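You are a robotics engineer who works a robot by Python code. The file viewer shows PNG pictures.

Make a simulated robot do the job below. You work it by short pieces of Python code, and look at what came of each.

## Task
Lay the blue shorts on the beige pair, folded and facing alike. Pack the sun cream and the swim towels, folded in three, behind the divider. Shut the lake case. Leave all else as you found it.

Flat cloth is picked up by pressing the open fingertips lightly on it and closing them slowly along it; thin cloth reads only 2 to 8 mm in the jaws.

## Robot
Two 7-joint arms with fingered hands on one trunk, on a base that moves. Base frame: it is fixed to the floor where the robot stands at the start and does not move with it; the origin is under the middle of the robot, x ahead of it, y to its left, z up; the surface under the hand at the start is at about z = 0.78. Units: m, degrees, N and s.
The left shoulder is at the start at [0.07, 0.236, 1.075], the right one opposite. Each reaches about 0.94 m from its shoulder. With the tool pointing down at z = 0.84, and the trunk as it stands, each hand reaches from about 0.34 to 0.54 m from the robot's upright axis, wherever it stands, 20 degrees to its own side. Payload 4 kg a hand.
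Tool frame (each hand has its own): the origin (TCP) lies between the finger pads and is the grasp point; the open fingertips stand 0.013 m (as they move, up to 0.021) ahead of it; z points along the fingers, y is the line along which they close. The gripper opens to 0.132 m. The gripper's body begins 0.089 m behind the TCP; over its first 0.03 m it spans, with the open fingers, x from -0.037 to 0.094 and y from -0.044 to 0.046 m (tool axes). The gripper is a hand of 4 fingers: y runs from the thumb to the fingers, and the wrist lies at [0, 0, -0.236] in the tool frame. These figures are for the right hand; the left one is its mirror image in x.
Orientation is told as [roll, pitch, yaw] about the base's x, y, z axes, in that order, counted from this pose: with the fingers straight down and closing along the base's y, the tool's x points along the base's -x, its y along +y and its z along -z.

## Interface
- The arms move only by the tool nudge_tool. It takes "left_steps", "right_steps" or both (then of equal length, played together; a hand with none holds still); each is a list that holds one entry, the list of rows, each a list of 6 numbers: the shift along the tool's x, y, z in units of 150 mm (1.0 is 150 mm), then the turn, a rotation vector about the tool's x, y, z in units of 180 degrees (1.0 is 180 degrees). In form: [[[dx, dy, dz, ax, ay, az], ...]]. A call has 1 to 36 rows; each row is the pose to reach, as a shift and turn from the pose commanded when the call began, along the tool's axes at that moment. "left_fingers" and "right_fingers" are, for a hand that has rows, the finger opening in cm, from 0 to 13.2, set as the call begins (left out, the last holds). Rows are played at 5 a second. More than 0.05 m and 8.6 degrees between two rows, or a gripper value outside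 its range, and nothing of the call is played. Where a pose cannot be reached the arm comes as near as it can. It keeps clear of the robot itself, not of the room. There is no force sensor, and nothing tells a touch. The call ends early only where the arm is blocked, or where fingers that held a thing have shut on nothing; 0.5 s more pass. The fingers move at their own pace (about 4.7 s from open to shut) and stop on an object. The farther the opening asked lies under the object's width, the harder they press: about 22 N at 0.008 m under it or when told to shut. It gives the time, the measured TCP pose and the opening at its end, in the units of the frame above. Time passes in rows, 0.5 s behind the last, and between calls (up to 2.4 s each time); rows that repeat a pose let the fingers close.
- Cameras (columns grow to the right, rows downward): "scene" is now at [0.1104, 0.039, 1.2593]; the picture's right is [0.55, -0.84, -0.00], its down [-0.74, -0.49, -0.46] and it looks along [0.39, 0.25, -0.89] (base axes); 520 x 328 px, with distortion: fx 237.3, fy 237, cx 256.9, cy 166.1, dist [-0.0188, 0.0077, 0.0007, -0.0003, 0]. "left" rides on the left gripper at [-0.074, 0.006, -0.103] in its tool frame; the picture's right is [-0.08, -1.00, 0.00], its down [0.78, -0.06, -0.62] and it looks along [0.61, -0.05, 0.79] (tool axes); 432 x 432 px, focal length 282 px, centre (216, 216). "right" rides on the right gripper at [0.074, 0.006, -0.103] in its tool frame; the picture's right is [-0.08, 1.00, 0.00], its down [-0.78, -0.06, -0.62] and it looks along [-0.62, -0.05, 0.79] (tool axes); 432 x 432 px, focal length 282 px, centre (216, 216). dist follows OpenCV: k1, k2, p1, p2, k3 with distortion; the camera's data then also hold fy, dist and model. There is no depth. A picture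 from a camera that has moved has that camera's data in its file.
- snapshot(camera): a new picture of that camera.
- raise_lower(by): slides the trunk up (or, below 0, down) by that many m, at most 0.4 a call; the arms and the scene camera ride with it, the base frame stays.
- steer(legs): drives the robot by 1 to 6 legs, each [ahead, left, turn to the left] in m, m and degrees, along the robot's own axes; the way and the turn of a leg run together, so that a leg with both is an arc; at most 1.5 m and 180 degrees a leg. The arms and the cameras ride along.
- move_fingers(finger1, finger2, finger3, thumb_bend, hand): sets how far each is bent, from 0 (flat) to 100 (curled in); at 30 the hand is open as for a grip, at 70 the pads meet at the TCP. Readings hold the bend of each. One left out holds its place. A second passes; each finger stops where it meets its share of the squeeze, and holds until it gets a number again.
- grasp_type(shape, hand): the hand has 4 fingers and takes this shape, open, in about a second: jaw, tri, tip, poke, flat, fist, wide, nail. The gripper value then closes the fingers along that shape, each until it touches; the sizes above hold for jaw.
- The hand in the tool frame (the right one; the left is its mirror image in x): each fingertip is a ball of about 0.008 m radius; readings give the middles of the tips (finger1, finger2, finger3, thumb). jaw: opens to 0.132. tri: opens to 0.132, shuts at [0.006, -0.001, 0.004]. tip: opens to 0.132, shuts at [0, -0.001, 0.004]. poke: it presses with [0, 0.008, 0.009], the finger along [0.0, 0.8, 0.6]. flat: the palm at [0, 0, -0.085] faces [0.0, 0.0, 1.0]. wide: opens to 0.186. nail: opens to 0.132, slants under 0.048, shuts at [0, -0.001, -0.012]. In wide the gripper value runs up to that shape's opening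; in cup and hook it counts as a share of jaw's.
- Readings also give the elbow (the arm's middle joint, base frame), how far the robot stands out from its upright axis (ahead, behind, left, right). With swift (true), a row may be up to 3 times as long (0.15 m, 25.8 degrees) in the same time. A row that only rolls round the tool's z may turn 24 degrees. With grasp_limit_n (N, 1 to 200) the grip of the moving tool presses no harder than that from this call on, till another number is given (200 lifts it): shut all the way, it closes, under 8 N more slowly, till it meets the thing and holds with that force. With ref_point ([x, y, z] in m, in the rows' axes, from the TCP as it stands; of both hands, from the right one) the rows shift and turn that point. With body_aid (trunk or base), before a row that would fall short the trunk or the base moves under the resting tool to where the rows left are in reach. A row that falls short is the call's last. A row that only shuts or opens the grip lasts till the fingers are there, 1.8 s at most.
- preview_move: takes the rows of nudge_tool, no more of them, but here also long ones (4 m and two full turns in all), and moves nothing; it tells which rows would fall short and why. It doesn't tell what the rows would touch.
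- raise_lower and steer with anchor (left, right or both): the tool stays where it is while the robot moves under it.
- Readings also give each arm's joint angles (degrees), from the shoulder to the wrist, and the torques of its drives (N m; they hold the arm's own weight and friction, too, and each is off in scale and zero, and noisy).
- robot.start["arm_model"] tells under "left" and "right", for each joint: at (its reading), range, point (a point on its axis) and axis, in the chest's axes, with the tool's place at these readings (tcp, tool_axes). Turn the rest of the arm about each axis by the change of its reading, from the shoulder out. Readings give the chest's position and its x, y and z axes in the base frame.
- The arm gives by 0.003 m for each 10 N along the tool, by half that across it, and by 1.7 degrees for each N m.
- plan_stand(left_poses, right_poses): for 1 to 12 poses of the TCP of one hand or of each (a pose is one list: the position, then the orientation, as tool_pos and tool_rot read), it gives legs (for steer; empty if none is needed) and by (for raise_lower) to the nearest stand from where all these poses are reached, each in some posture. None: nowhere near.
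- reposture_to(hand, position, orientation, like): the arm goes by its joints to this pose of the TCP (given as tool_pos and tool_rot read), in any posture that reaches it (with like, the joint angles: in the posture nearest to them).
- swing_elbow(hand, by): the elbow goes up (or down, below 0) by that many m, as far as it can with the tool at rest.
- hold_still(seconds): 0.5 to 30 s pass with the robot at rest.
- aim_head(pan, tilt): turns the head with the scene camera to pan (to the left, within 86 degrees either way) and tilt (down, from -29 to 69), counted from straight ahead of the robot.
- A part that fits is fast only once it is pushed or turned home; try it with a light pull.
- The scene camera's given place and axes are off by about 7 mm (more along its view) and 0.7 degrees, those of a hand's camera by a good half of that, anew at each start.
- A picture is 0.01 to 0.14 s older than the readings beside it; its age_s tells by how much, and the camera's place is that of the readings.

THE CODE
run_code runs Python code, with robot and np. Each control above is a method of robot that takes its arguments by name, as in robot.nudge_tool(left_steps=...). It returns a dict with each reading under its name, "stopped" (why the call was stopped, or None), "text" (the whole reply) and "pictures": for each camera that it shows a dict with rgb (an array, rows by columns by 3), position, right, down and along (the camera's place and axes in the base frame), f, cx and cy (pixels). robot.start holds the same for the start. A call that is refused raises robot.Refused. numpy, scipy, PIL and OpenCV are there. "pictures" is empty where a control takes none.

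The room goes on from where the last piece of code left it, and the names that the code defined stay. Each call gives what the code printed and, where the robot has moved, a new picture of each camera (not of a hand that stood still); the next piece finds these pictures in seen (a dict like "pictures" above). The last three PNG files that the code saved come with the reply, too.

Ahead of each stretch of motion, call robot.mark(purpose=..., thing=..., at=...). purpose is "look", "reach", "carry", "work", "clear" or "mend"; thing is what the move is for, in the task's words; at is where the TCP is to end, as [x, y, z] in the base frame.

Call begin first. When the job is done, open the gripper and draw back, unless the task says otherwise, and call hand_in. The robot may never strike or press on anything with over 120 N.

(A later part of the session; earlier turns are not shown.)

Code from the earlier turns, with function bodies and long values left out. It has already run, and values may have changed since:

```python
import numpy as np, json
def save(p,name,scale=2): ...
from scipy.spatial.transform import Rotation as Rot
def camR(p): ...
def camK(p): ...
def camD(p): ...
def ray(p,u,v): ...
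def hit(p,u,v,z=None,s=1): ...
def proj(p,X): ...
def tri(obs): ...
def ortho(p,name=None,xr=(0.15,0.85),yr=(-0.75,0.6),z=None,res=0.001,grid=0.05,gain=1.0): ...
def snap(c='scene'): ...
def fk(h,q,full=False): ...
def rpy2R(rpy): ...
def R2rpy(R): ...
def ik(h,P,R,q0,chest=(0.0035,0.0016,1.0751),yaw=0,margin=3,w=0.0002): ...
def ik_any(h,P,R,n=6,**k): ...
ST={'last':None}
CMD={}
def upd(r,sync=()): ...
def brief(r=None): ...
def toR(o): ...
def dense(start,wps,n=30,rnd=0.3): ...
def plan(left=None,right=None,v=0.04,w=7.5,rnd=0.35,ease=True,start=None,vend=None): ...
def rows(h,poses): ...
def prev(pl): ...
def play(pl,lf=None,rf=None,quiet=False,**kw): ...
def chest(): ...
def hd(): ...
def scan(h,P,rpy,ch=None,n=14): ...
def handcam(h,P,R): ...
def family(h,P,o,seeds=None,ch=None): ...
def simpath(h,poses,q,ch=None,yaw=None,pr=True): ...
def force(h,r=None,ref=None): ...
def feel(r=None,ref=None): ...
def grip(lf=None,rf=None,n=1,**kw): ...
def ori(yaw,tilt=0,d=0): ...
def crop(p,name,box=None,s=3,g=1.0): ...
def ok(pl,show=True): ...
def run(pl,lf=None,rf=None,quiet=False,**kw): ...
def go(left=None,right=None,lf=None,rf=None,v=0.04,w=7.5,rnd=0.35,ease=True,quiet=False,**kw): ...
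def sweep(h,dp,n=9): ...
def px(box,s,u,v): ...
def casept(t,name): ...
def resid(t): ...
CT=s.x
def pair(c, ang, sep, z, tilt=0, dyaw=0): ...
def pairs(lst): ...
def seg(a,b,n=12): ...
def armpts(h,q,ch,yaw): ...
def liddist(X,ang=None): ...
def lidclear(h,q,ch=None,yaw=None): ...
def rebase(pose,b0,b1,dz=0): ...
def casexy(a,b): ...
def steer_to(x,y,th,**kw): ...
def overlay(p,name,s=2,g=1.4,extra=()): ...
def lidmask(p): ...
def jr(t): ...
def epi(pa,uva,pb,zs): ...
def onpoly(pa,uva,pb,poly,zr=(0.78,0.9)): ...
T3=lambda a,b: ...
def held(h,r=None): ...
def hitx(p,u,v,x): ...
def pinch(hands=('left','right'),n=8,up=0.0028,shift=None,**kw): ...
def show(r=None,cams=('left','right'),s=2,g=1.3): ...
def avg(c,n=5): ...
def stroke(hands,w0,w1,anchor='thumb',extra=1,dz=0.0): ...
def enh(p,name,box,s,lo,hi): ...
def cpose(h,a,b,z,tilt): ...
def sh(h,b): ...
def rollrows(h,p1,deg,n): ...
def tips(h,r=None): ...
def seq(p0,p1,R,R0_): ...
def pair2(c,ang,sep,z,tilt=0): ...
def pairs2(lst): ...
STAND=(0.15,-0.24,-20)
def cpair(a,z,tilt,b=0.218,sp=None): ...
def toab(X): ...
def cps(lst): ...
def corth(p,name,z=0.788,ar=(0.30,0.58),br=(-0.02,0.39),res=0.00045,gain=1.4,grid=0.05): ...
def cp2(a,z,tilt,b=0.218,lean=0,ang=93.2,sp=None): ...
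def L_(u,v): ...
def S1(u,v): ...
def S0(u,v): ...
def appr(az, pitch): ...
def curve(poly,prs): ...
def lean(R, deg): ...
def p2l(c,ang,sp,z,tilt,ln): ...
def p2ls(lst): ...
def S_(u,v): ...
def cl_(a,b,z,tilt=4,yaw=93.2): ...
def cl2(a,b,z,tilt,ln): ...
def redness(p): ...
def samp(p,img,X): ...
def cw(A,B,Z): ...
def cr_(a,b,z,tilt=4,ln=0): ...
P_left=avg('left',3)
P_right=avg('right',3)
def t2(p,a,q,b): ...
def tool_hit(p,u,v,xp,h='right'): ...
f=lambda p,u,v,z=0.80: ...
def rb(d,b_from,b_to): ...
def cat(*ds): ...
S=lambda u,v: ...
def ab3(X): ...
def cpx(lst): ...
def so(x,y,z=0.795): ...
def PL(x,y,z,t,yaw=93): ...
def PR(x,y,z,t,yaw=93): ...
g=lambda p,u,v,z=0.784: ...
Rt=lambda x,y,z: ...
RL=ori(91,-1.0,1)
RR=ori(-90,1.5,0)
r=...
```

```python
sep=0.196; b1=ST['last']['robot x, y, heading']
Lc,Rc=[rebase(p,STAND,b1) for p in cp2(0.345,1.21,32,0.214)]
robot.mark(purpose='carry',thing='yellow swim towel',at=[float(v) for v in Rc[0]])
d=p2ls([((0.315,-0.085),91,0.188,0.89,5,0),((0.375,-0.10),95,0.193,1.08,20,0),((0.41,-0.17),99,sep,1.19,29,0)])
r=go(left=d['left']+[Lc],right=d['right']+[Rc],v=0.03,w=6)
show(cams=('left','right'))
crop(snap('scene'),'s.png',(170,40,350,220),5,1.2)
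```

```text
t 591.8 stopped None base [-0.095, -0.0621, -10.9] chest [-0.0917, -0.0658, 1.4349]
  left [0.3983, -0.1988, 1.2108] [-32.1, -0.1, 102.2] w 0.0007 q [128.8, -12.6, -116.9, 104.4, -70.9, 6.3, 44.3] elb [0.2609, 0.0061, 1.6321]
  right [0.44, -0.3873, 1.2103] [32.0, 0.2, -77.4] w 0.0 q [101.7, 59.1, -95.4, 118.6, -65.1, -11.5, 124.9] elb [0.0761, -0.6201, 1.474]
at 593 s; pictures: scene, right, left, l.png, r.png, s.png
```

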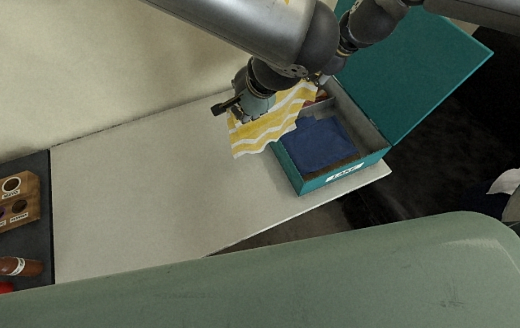

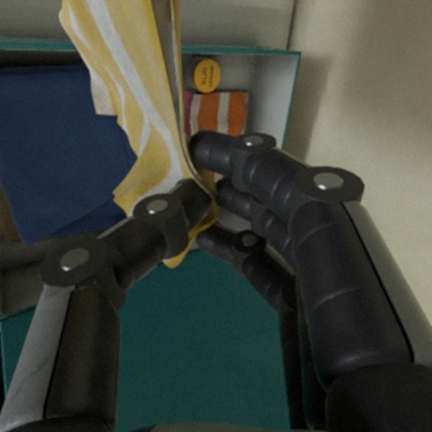

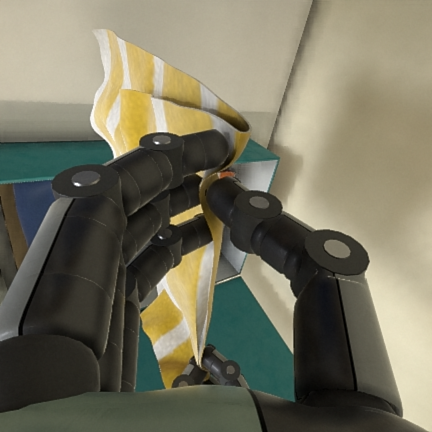

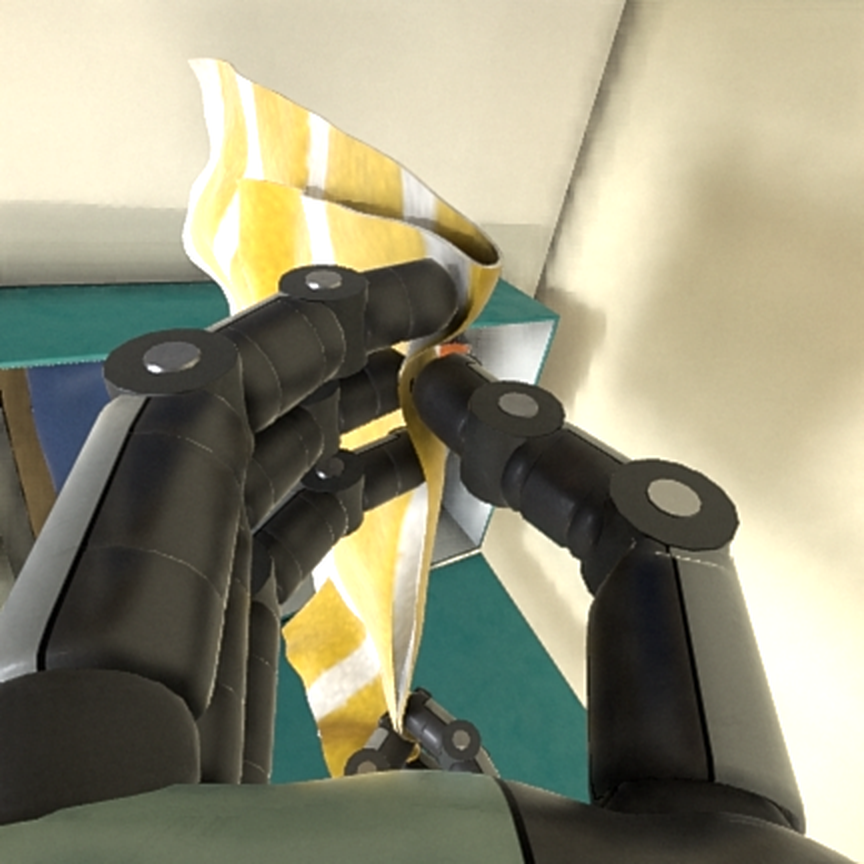

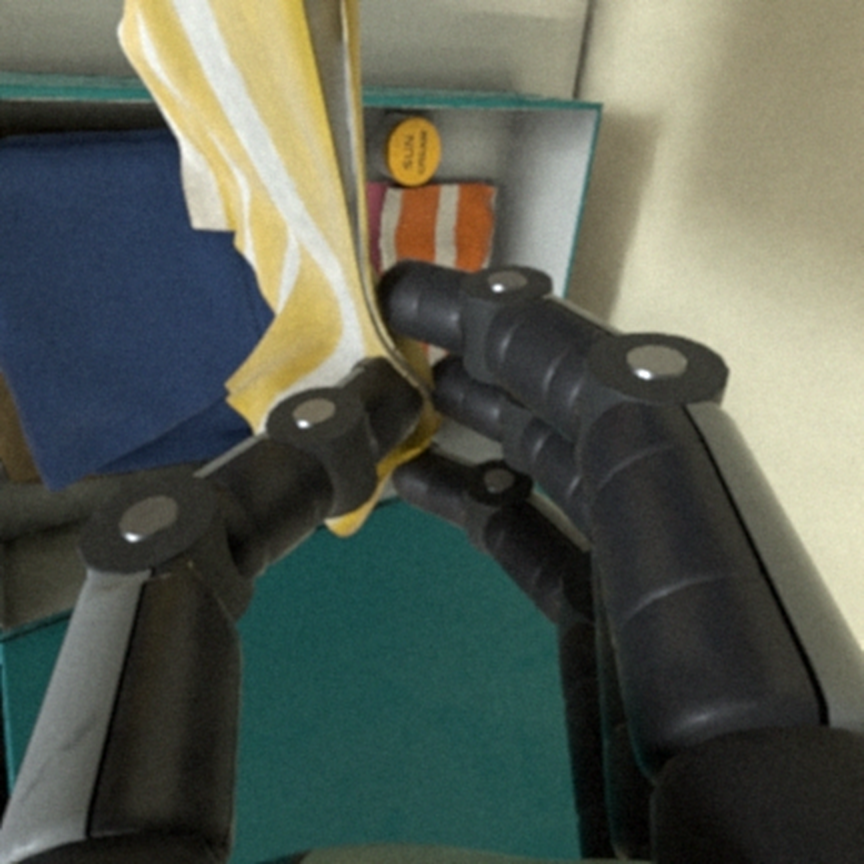

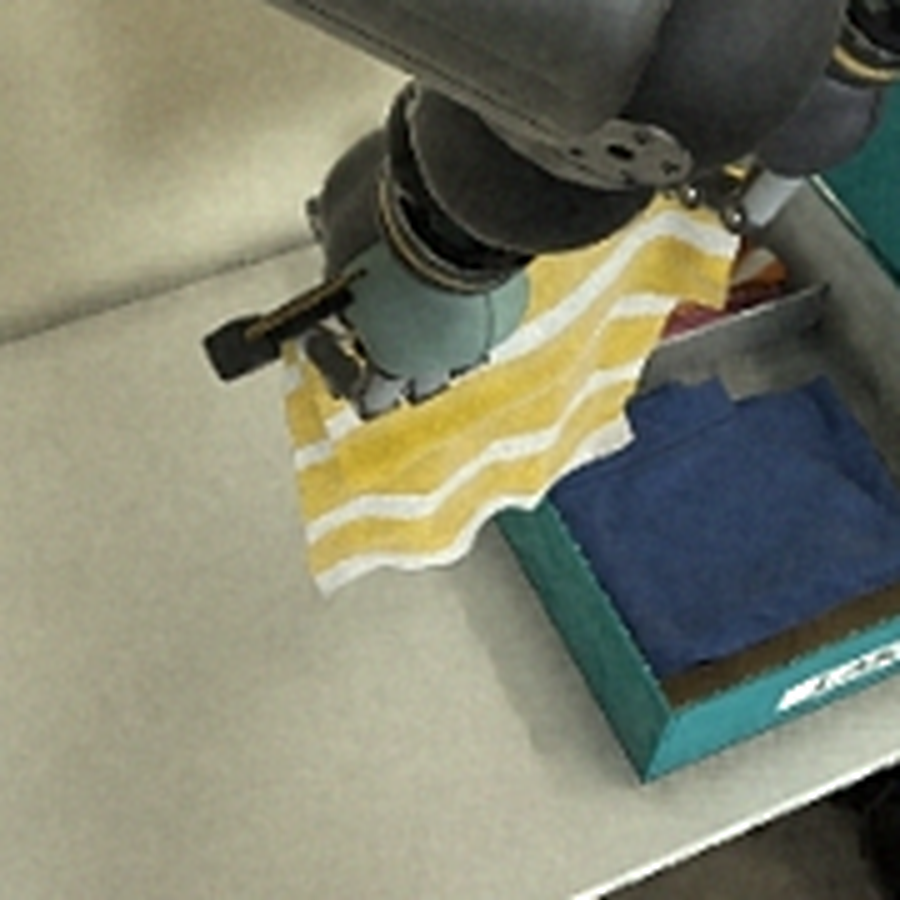

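```python
robot.mark(purpose='carry',thing='yellow swim towel',at=[float(v) for v in cp2(0.40,0.85,10,0.222)[1][0]])
r=steer_to(*STAND)
print(lidclear('right',r['right_joint angles']))
sep=0.199
r=go(**cpx([(0.358,1.16,20,26,0.221,3,93.2,-2,-2),(0.366,1.10,10,18,0.221,5,93.2,-3,-3)]),v=0.025,w=6)
print(lidclear('right',r['right_joint angles']))
show(cams=('left','right'))
ps=avg('scene',4); P_scene=ps; crop(ps,'s.png',(180,70,330,220),6,1.1)
```

```text
t 595.5 stopped None base [0.1544, -0.2382, -20.1] chest [0.1556, -0.24, 1.4347]
  left [0.6176, -0.4519, 1.2122] [-32.2, 0.1, 92.8] w 0.0004 q [128.8, -12.7, -116.9, 104.5, -70.9, 6.3, 44.4] elb [0.517, -0.2301, 1.633]
  right [0.6274, -0.6445, 1.213] [32.2, 0.0, -86.8] w 0.0 q [101.8, 59.2, -95.4, 118.8, -65.2, -11.6, 125.0] elb [0.2312, -0.8181, 1.4741]
[0.159, 0.166, 0.123, 0.081, 0.182]
t 597.8 stopped None base [0.1545, -0.2383, -20.1] chest [0.159, -0.2422, 1.4356]
  left [0.6397, -0.4582, 1.1003] [-10.0, 0.0, 90.2] w 0.0002 q [112.7, -5.2, -124.2, 91.3, -57.8, 12.7, 25.7] elb [0.5851, -0.2058, 1.5518]
  right [0.6508, -0.6534, 1.0995] [18.1, -4.6, -89.7] w 0.0 q [94.5, 43.9, -102.5, 101.4, -68.1, -13.2, 124.9] elb [0.3191, -0.7819, 1.4501]
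[0.128, 0.101, 0.096, 0.06, 0.161]
at 599 s; pictures: scene, right, left, l.png, r.png, s.png
```

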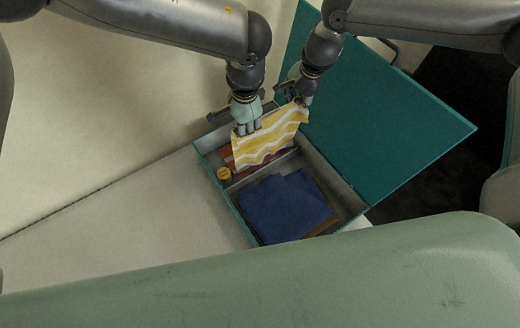

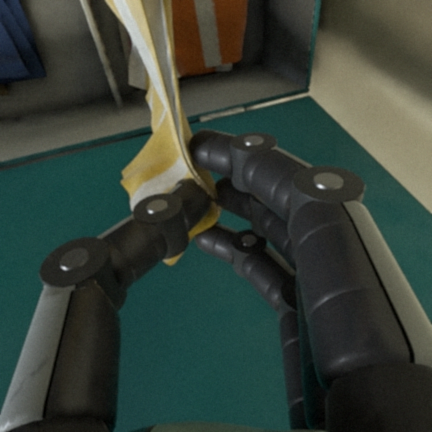

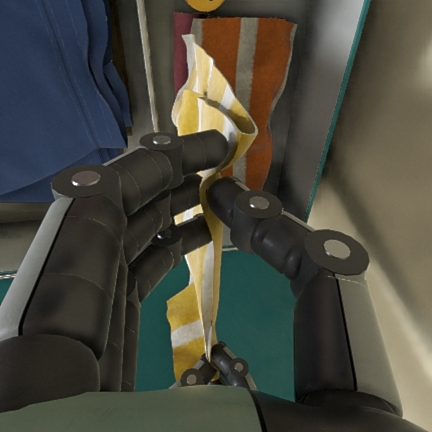

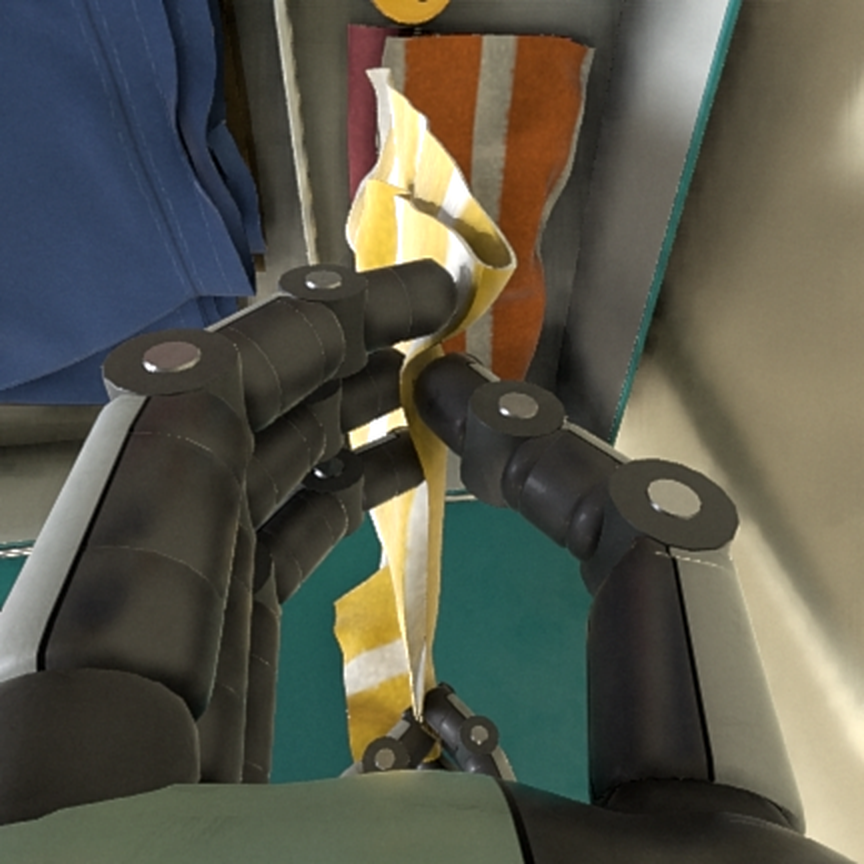

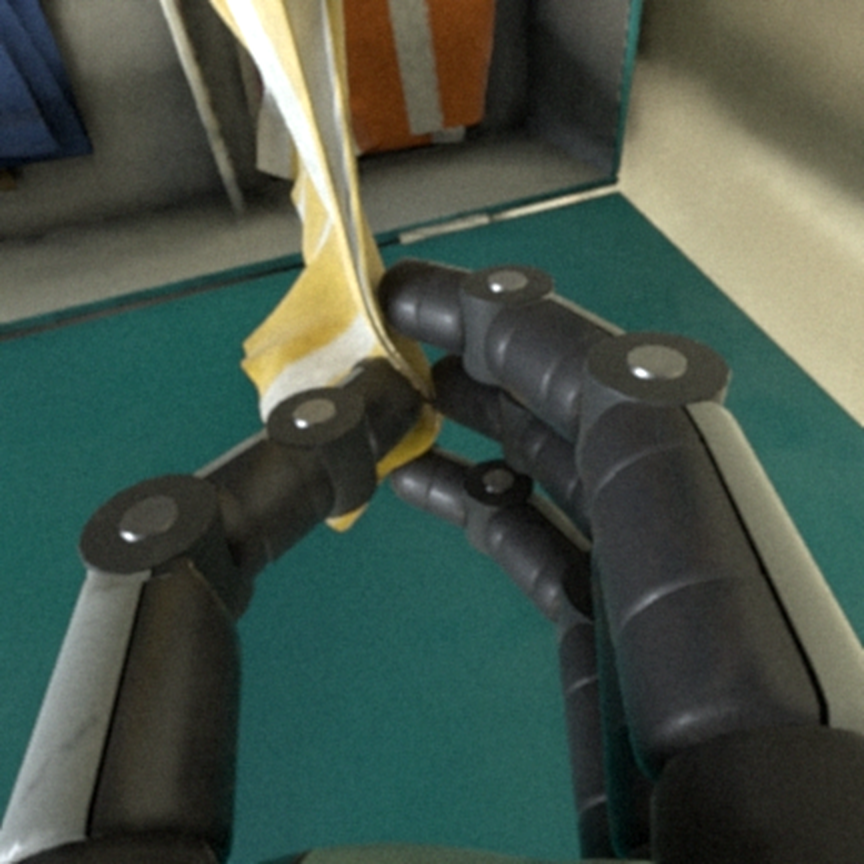

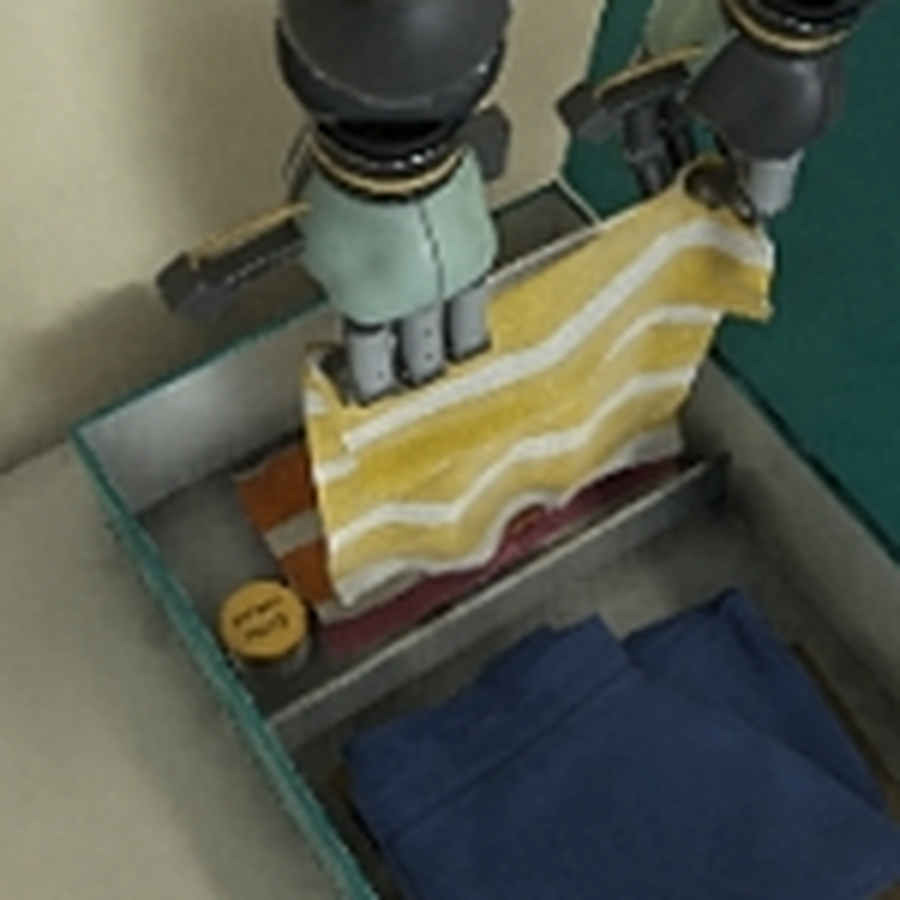

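```python
S=lambda u,v:(P_scene,180+(u+.5)/6-.5,70+(v+.5)/6-.5)
for n,obs in [('long L',[(P_left,366,70,2),S(345,605)]),('long R',[(P_right,257,169,2),S(682,452)]),('short L',[(P_left,366,181,2),S(358,482)]),('short R',[(P_right,241,366,2),S(772,316)]),('orange near-left',[(P_left,385,37,2),S(330,622)]),('orange far-left',[(P_left,595,47,2),S(233,477)]),('pink near-left',[(P_left,347,25,2),S(332,655)])]:
    X,e=tri(obs); print(n,ab3(X),np.round(e,3))
for z in (0.845,): print([ab3(hit(*S(u,v),z)) for u,v in [(345,605),(400,575),(470,568),(520,510),(560,503),(620,470),(682,452)]])
print(ab3(CMD['left'][0]),ab3(CMD['right'][0]))
```

```text
long L [0.375, 0.092, 0.835] [0.004 0.004]
long R [0.346, 0.336, 0.841] [0.002 0.002]
short L [0.363, 0.108, 0.983] [0.001 0.001]
short R [0.319, 0.352, 1.003] [0.004 0.004]
orange near-left [0.389, 0.082, 0.798] [0.007 0.007]
orange far-left [0.516, 0.083, 0.805] [0.006 0.006]
pink near-left [0.368, 0.074, 0.796] [0.004 0.004]
[[0.37, 0.094, 0.845], [0.369, 0.132, 0.845], [0.349, 0.171, 0.845], [0.366, 0.22, 0.845], [0.357, 0.245, 0.845], [0.356, 0.291, 0.845], [0.345, 0.333, 0.845]]
[0.366, 0.122, 1.1] [0.366, 0.32, 1.1]
at 599 s; pictures: none, as the robot has not moved
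```

```python
robot.mark(purpose='work',thing='yellow swim towel',at=[float(v) for v in cp2(0.405,0.848,10,0.22)[1][0]])
d=cpx([(0.382,1.072,10,18,0.219,5,97,-5,-5),(0.428,1.056,12,20,0.219,5,97,-5,-5),(0.468,1.012,16,23,0.219,5,95.5,-4,-4),(0.495,0.965,20,24,0.219,5,94,-3,-3)])
r=go(**d,v=0.016,w=4)
print(lidclear('right',r['right_joint angles']))
show(cams=('left','right'))
ps=avg('scene',5)
corth(ps,'os.png',0.81,(0.30,0.56),(0.0,0.42),0.0005,1.3)
```

```text
t 602.2 stopped None base [0.1545, -0.2384, -20.1] chest [0.1598, -0.2416, 1.4341]
  left [0.7669, -0.4491, 0.965] [-19.7, -0.1, 91.0] w 0.0002 q [87.3, -4.4, -123.4, 61.7, -59.4, -7.4, 1.5] elb [0.6051, -0.2081, 1.401]
  right [0.7816, -0.6456, 0.9634] [23.5, -5.1, -88.9] w 0.0 q [79.8, 23.7, -107.4, 63.9, -45.8, -12.1, 107.6] elb [0.4038, -0.6999, 1.3668]
[0.071, 0.058, 0.072, 0.037, 0.138]
at 603 s; pictures: scene, right, left, l.png, r.png, os.png
```

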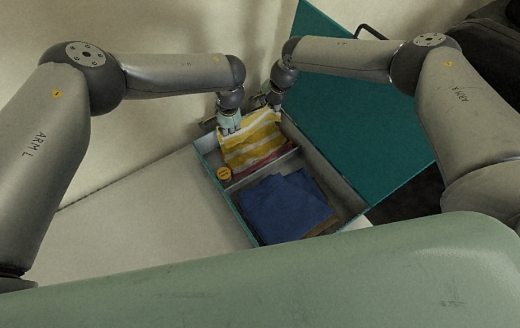

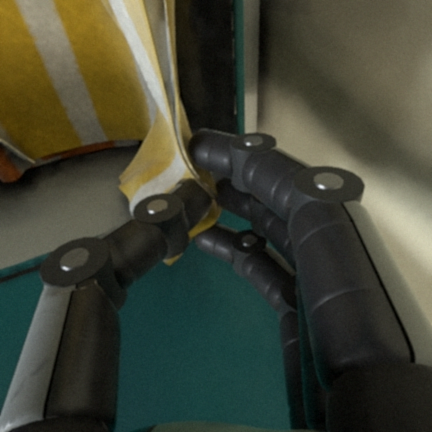

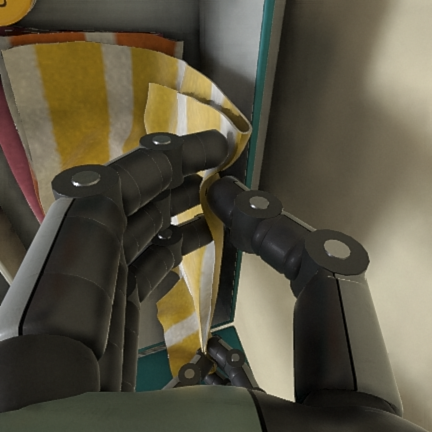

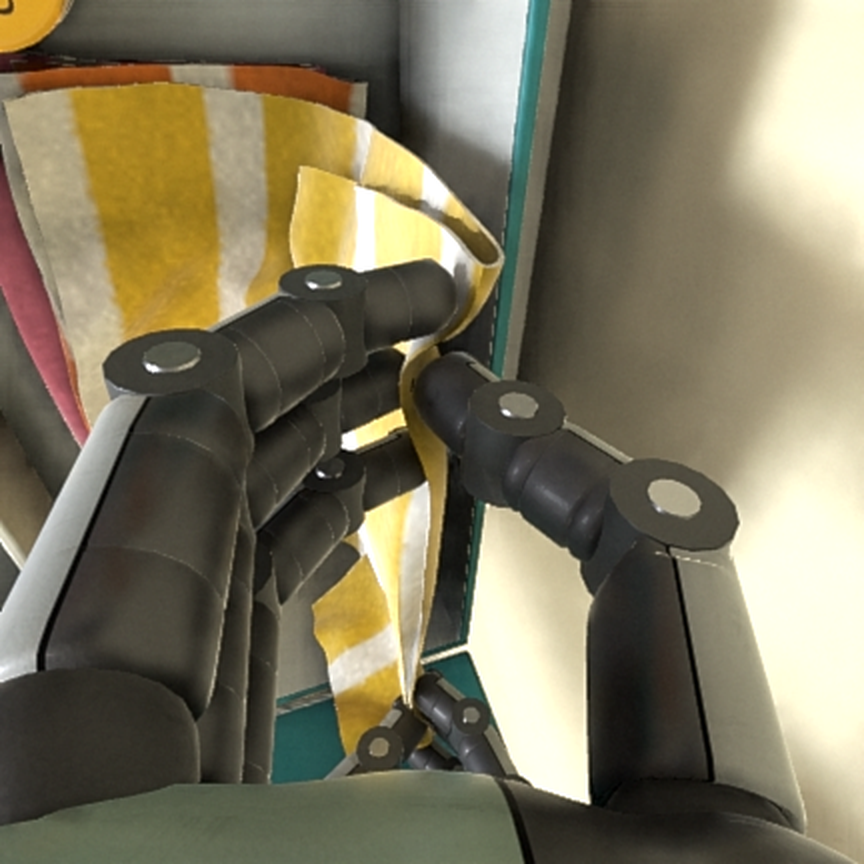

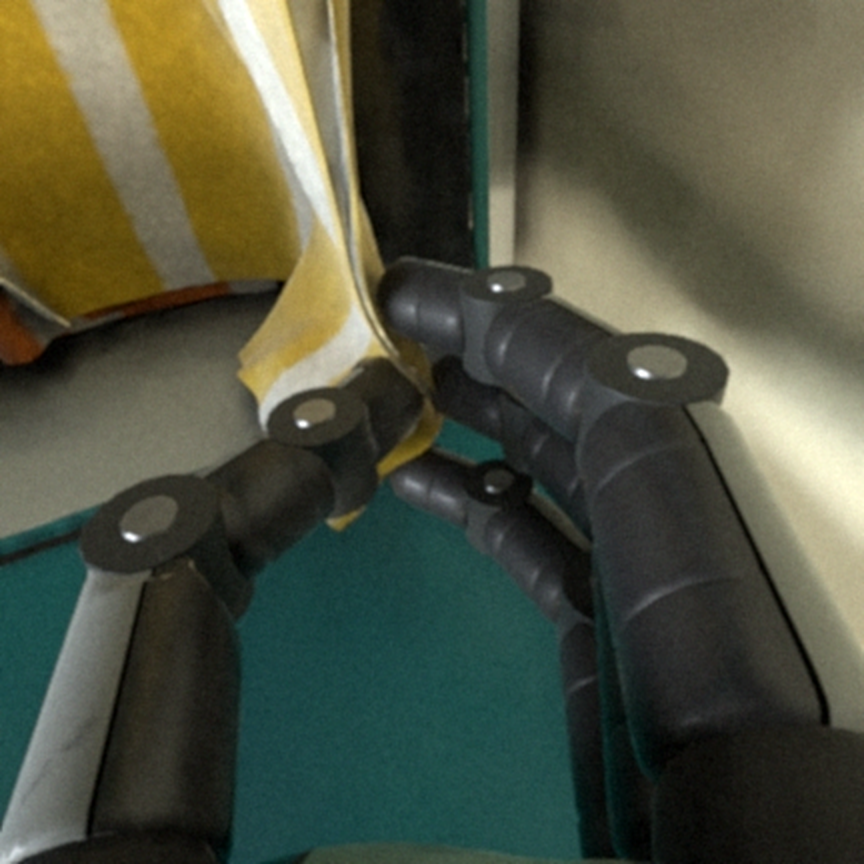

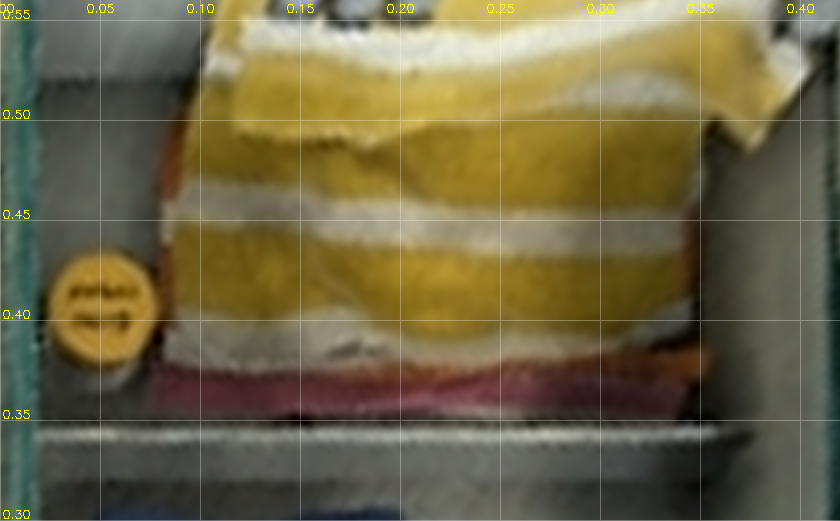

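```python
def sab(a,b,z=0.81):
    uv=proj(ps,np.array([np.r_[casexy(a,b),z]]))[0]; return (ps,uv[0],uv[1])
X,e=tri([(P_right,240,368,2),sab(0.486,0.378)]); print('short R',ab3(X),e)
X,e=tri([(P_left,300,167,2),sab(0.494,0.118)]); print('short L',ab3(X),e)
X,e=tri([(P_right,240,368,2),(P_left,312,603,2)]); print('short R (hand cams)',ab3(X),e)
print(ab3(CMD['left'][0]),ab3(CMD['right'][0]))
crop(ps,'s.png',(205,90,305,190),9,1.1)
```

```text
short R [0.459, 0.356, 0.859] [0.004471195317154796, 0.004471195317154732]
short L [0.493, 0.113, 0.81] [0.004475985771677523, 0.0044759857716774425]
short R (hand cams) [0.464, 0.384, 0.823] [0.006129295333308211, 0.0061292953333081926]
[0.494, 0.12, 0.965] [0.496, 0.318, 0.965]
at 603 s; pictures: s.png
```

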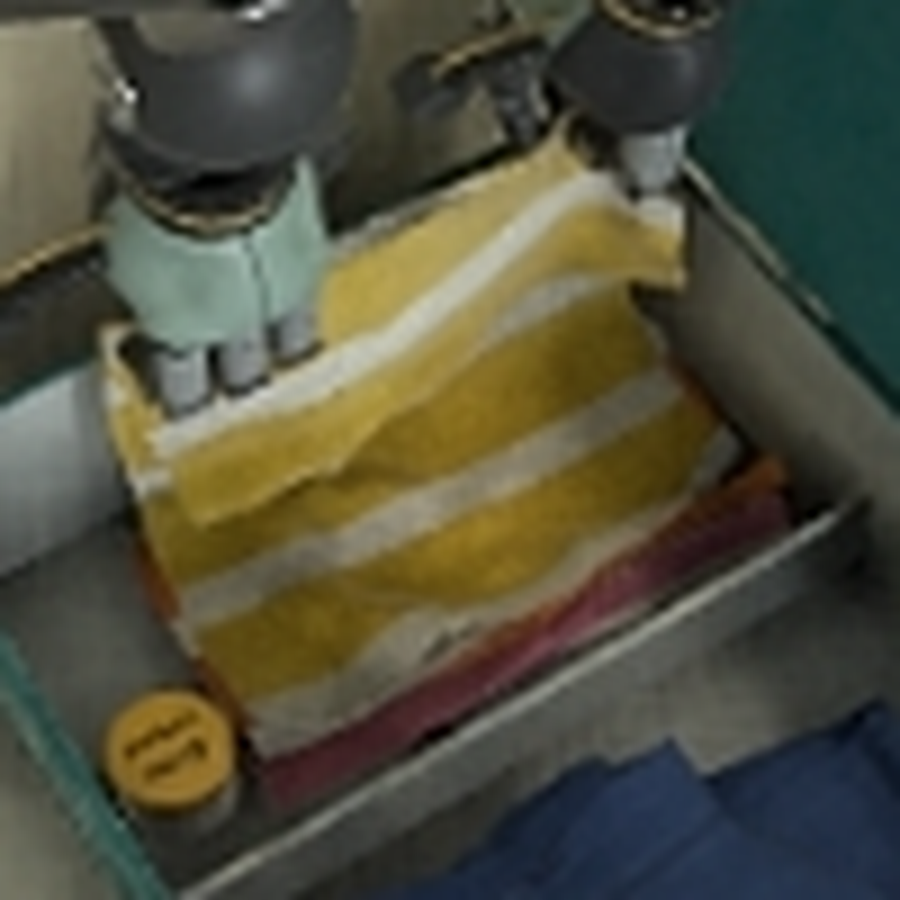

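```python
d=cpx([(0.516,0.928,22,26,0.217,4,92,0,12),(0.484,0.919,19,24,0.216,4,91.5,0,12),(0.447,0.885,13,17,0.216,4,91,0,8),(0.413,0.850,7,11,0.216,4,90.5,0,3)])
pl=plan(d['left'],d['right'],0.016,4,0.15)
o=simpath('right',pl['right'],np.array(ST['last']['right_joint angles']),pr=False); print([min(lidclear('right',q[0])) for q in o])
r=run(pl)
print(lidclear('right',r['right_joint angles']))
show(cams=('left','right'))
corth(P_left,'ol.png',0.82,(0.30,0.56),(0.0,0.42),0.0005,1.1)
```

```text
[0.037, 0.033, 0.029, 0.025, 0.025, 0.025, 0.025, 0.025, 0.024, 0.024, 0.023, 0.022, 0.021]
t 605.6 stopped None base [0.1545, -0.2384, -20.1] chest [0.1594, -0.2417, 1.4357]
  left [0.6904, -0.4504, 0.849] [-6.9, 0.2, 90.6] w 0.0002 q [71.8, -8.1, -121.2, 47.0, -55.7, -2.2, -7.8] elb [0.5731, -0.2209, 1.314]
  right [0.6924, -0.6472, 0.8476] [11.0, -4.0, -86.4] w 0.0 q [70.6, 21.1, -111.4, 56.4, -46.8, -7.2, 104.1] elb [0.399, -0.682, 1.3141]
[0.049, 0.056, 0.051, 0.018, 0.119]
at 606 s; pictures: scene, right, left, l.png, r.png, ol.png
```

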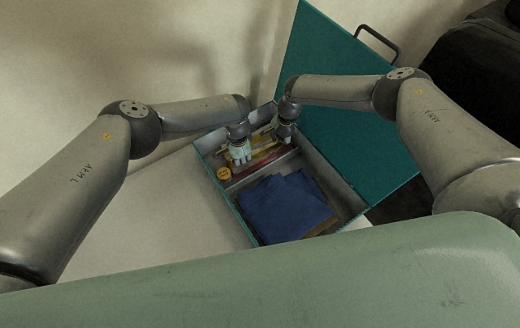

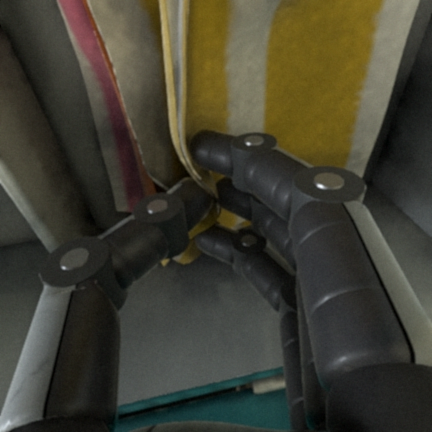

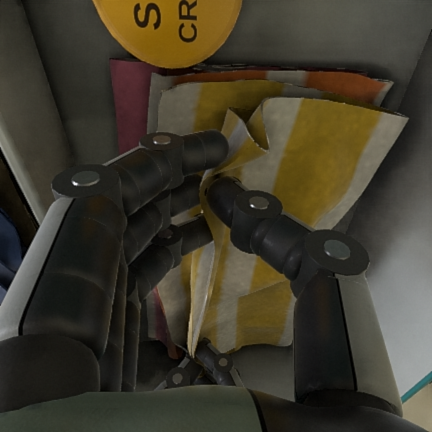

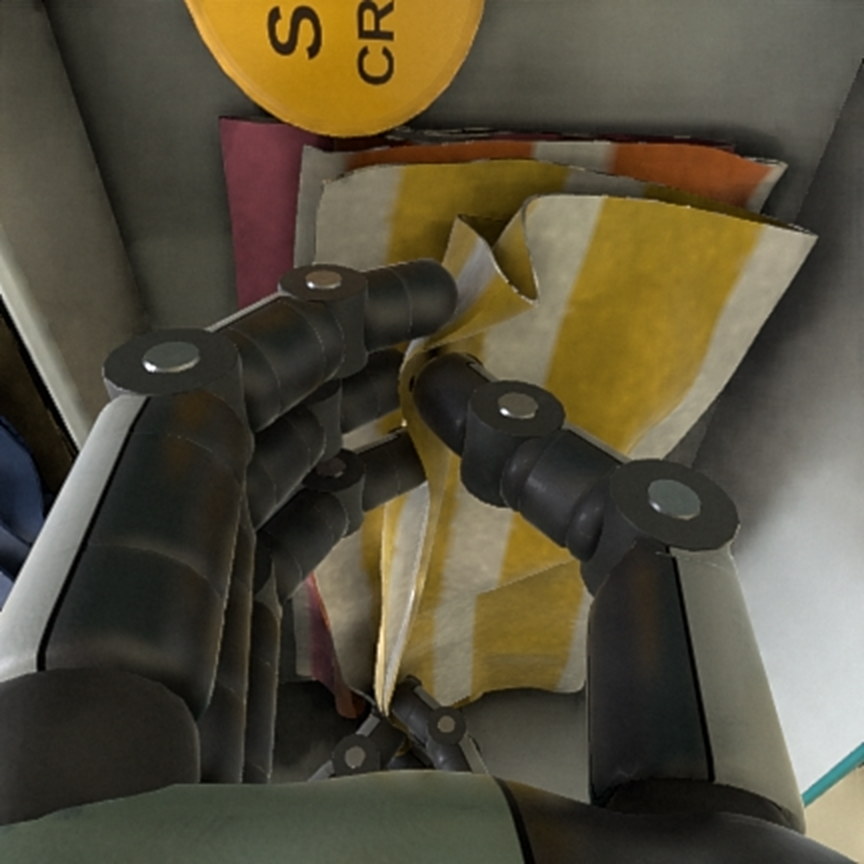

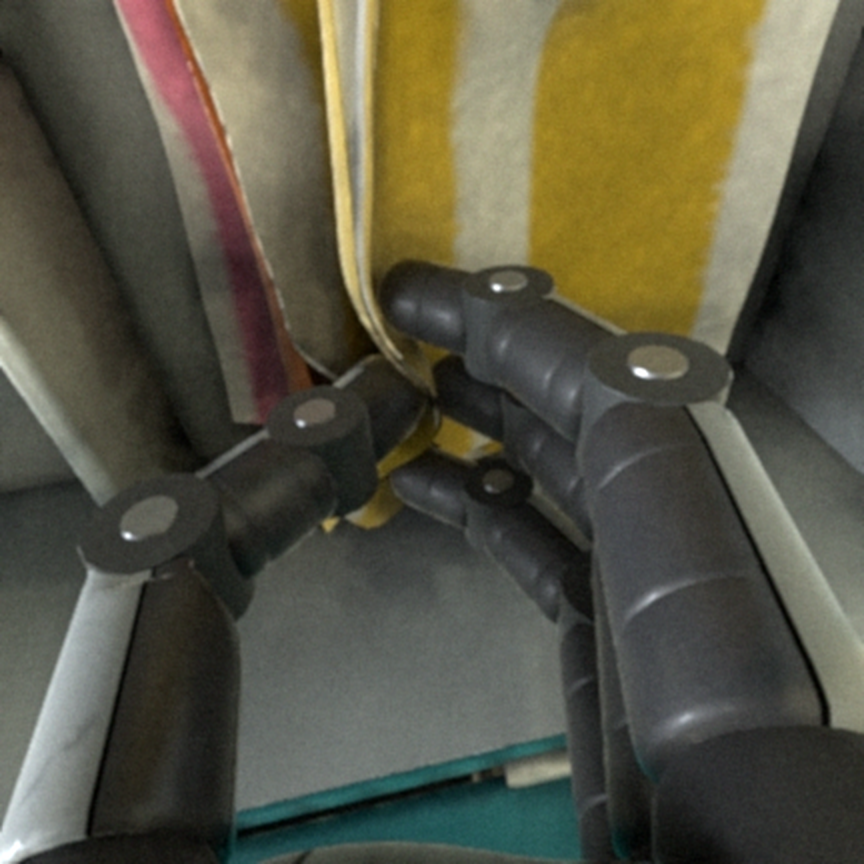

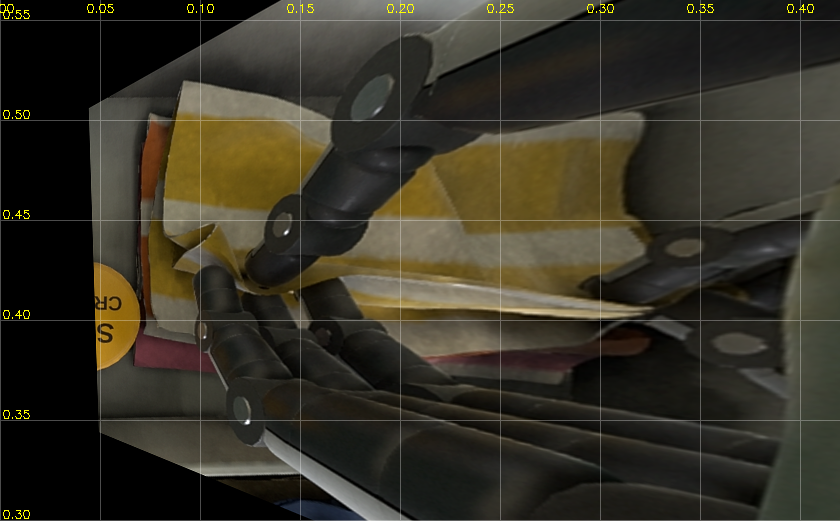

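```python
robot.mark(purpose='clear',thing='yellow swim towel',at=[float(v) for v in cp2(0.38,0.905,16,0.213)[1][0]])
r=go(**cpx([(0.404,0.846,20,21,0.214,4,90.5,0,0)]),v=0.01,w=5,quiet=True)
d=cpx([(0.392,0.86,19,20,0.214,4,90.5,0,0),(0.378,0.905,14,16,0.213,4,91,0,0)])
pl=plan(d['left'],d['right'],0.009,4,0.35,False); print(len(pl['left']))
r=run(pl,4.0,4.0)
show(cams=('left','right'))
corth(P_left,'ol.png',0.82,(0.30,0.56),(0.0,0.42),0.0005,1.1)
```

```text
8
t 609.5 stopped None base [0.1545, -0.2383, -20.1] chest [0.1589, -0.2416, 1.4345]
  left [0.6551, -0.4465, 0.9037] [-14.3, -0.2, 90.8] w 0.0398 q [77.9, -3.3, -116.8, 70.5, -63.3, -17.4, 7.0] elb [0.5978, -0.2, 1.348]
  right [0.6581, -0.6458, 0.9039] [16.0, -4.1, -89.1] w 0.0397 q [75.2, 34.6, -109.0, 81.3, -47.6, -18.5, 112.1] elb [0.3531, -0.7451, 1.3471]
at 610 s; pictures: scene, right, left, l.png, r.png, ol.png
```

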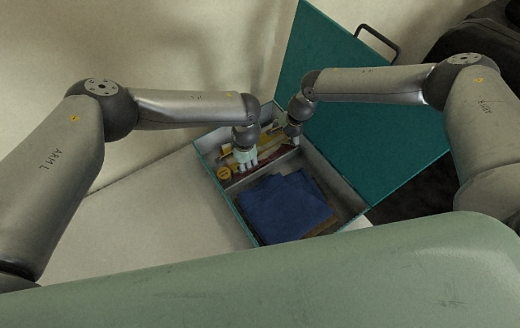

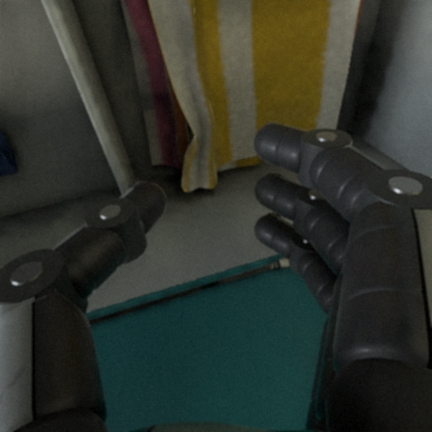

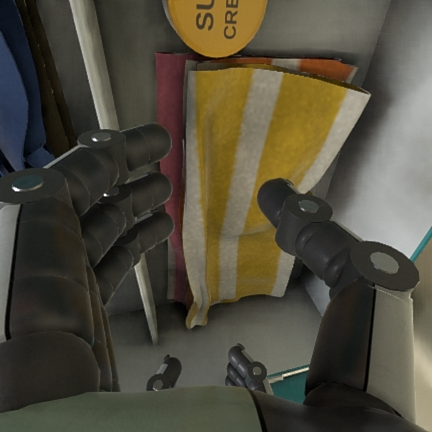

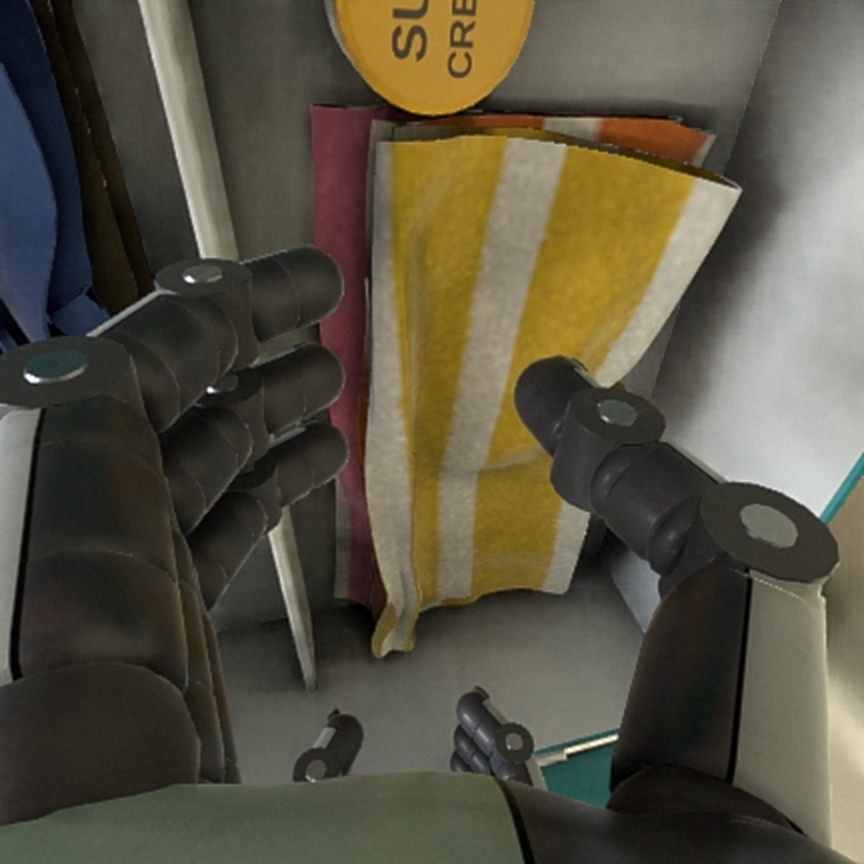

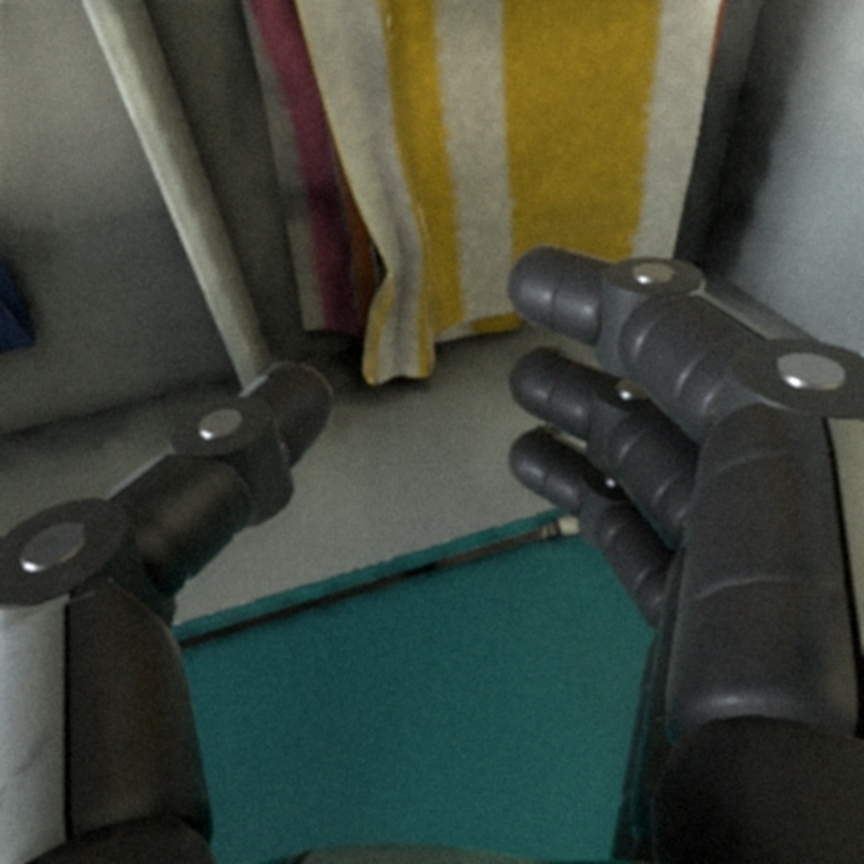

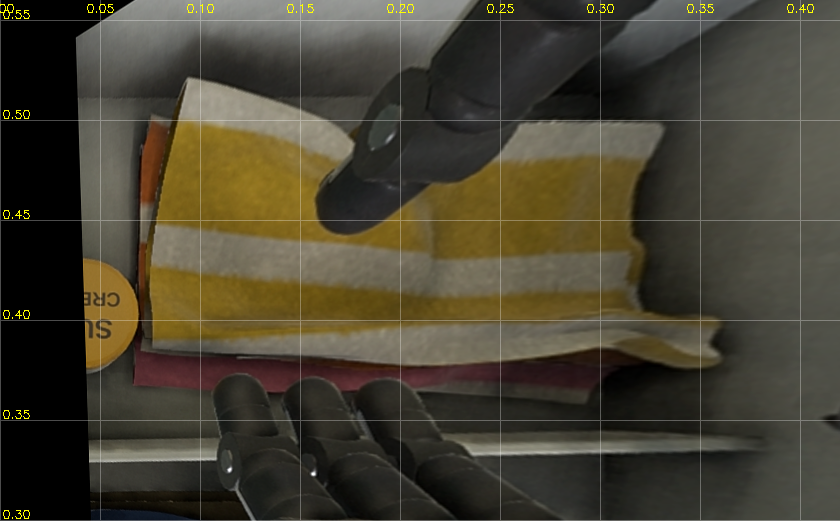

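```python
ps=avg('scene',5); crop(ps,'s.png',(210,105,310,195),9,1.3)
for a,b in [((378,656),(372,384)),((412,649),(431,376)),((334,597),(302,329)),((472,592),(478,322))]:
    X,e=tri([(P_left,a[0],a[1],2),(P_right,b[0],b[1],2)]); print(ab3(X),np.round(e,3))
pr_=avg('right',5); crop(pr_,'r.png',(130,60,290,220),5,1.6)
```

```text
[0.376, 0.368, 0.815] [0.005 0.005]
[0.4, 0.375, 0.81] [0.004 0.004]
[0.354, 0.361, 0.771] [0.005 0.005]
[0.443, 0.378, 0.773] [0.012 0.012]
at 610 s; pictures: s.png, r.png
```

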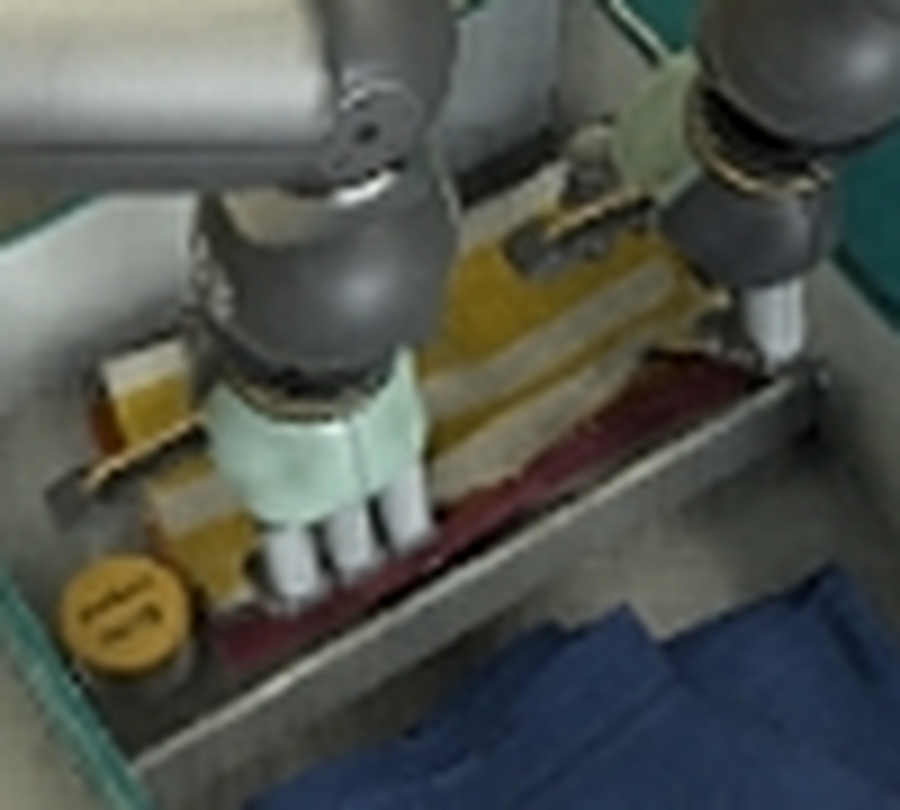

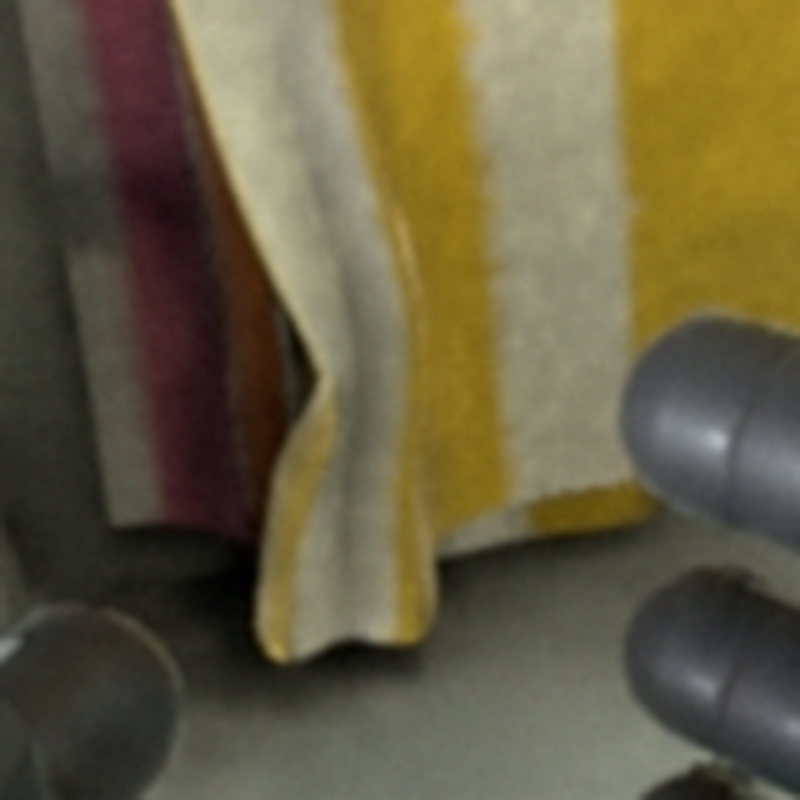

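```python
robot.mark(purpose='work',thing='yellow swim towel',at=[float(v) for v in np.r_[casexy(0.385,0.315),0.828]])
def CR(a,z,t,b=0.314,ln=4):
    Rl=Rot.from_rotvec(-casept(CT,'ex')*np.radians(ln)).as_matrix(); return (np.r_[casexy(a,b),z],Rl@ori(-86.8,t,3.2))
Lw=[cl_(0.378,0.10,0.95,14,91),cl_(0.37,0.07,0.99,15,91)]
pl=plan(Lw,[CR(0.432,0.885,12),CR(0.44,0.832,8)],0.02,5)
o=simpath('right',pl['right'],np.array(ST['last']['right_joint angles']),pr=False); print([min(lidclear('right',q[0])) for q in o])
r=run(pl,None,1.2,quiet=True)
r=go(right=[CR(0.405,0.831,6),CR(0.384,0.826,4)],v=0.014,w=5,quiet=True)
print([np.r_[toab(t)[:2],t[2]].round(3).tolist() for t in tips('right')],lidclear('right',r['right_joint angles']))
robot.mark(purpose='clear',thing='yellow swim towel',at=[float(v) for v in np.r_[casexy(0.385,0.30),0.93]])
r=go(right=[CR(0.384,0.86,6),CR(0.385,0.92,12,0.30)],v=0.025,w=5)
show(cams=('left','right'))
corth(P_left,'ol.png',0.815,(0.30,0.56),(0.0,0.42),0.0005,1.1)
```

```text
[0.032, 0.032, 0.03, 0.027, 0.024, 0.022, 0.02]
[[0.4, 0.292, 0.819], [0.4, 0.315, 0.821], [0.4, 0.338, 0.822], [0.369, 0.315, 0.821]] [0.067, 0.067, 0.051, 0.017, 0.119]
t 615.8 stopped None base [0.1545, -0.2383, -20.1] chest [0.159, -0.2414, 1.434]
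  left [0.6413, -0.4032, 0.9889] [-14.7, -0.8, 91.0] w 0.0398 q [87.8, 5.1, -112.9, 91.9, -72.3, -16.9, 18.5] elb [0.628, -0.1578, 1.4088]
  right [0.6681, -0.6336, 0.9191] [11.8, -3.7, -86.9] w 0.0121 q [76.5, 30.6, -106.4, 77.0, -55.0, -14.4, 111.4] elb [0.3721, -0.729, 1.3521]
at 616 s; pictures: scene, right, left, l.png, r.png, ol.png
```

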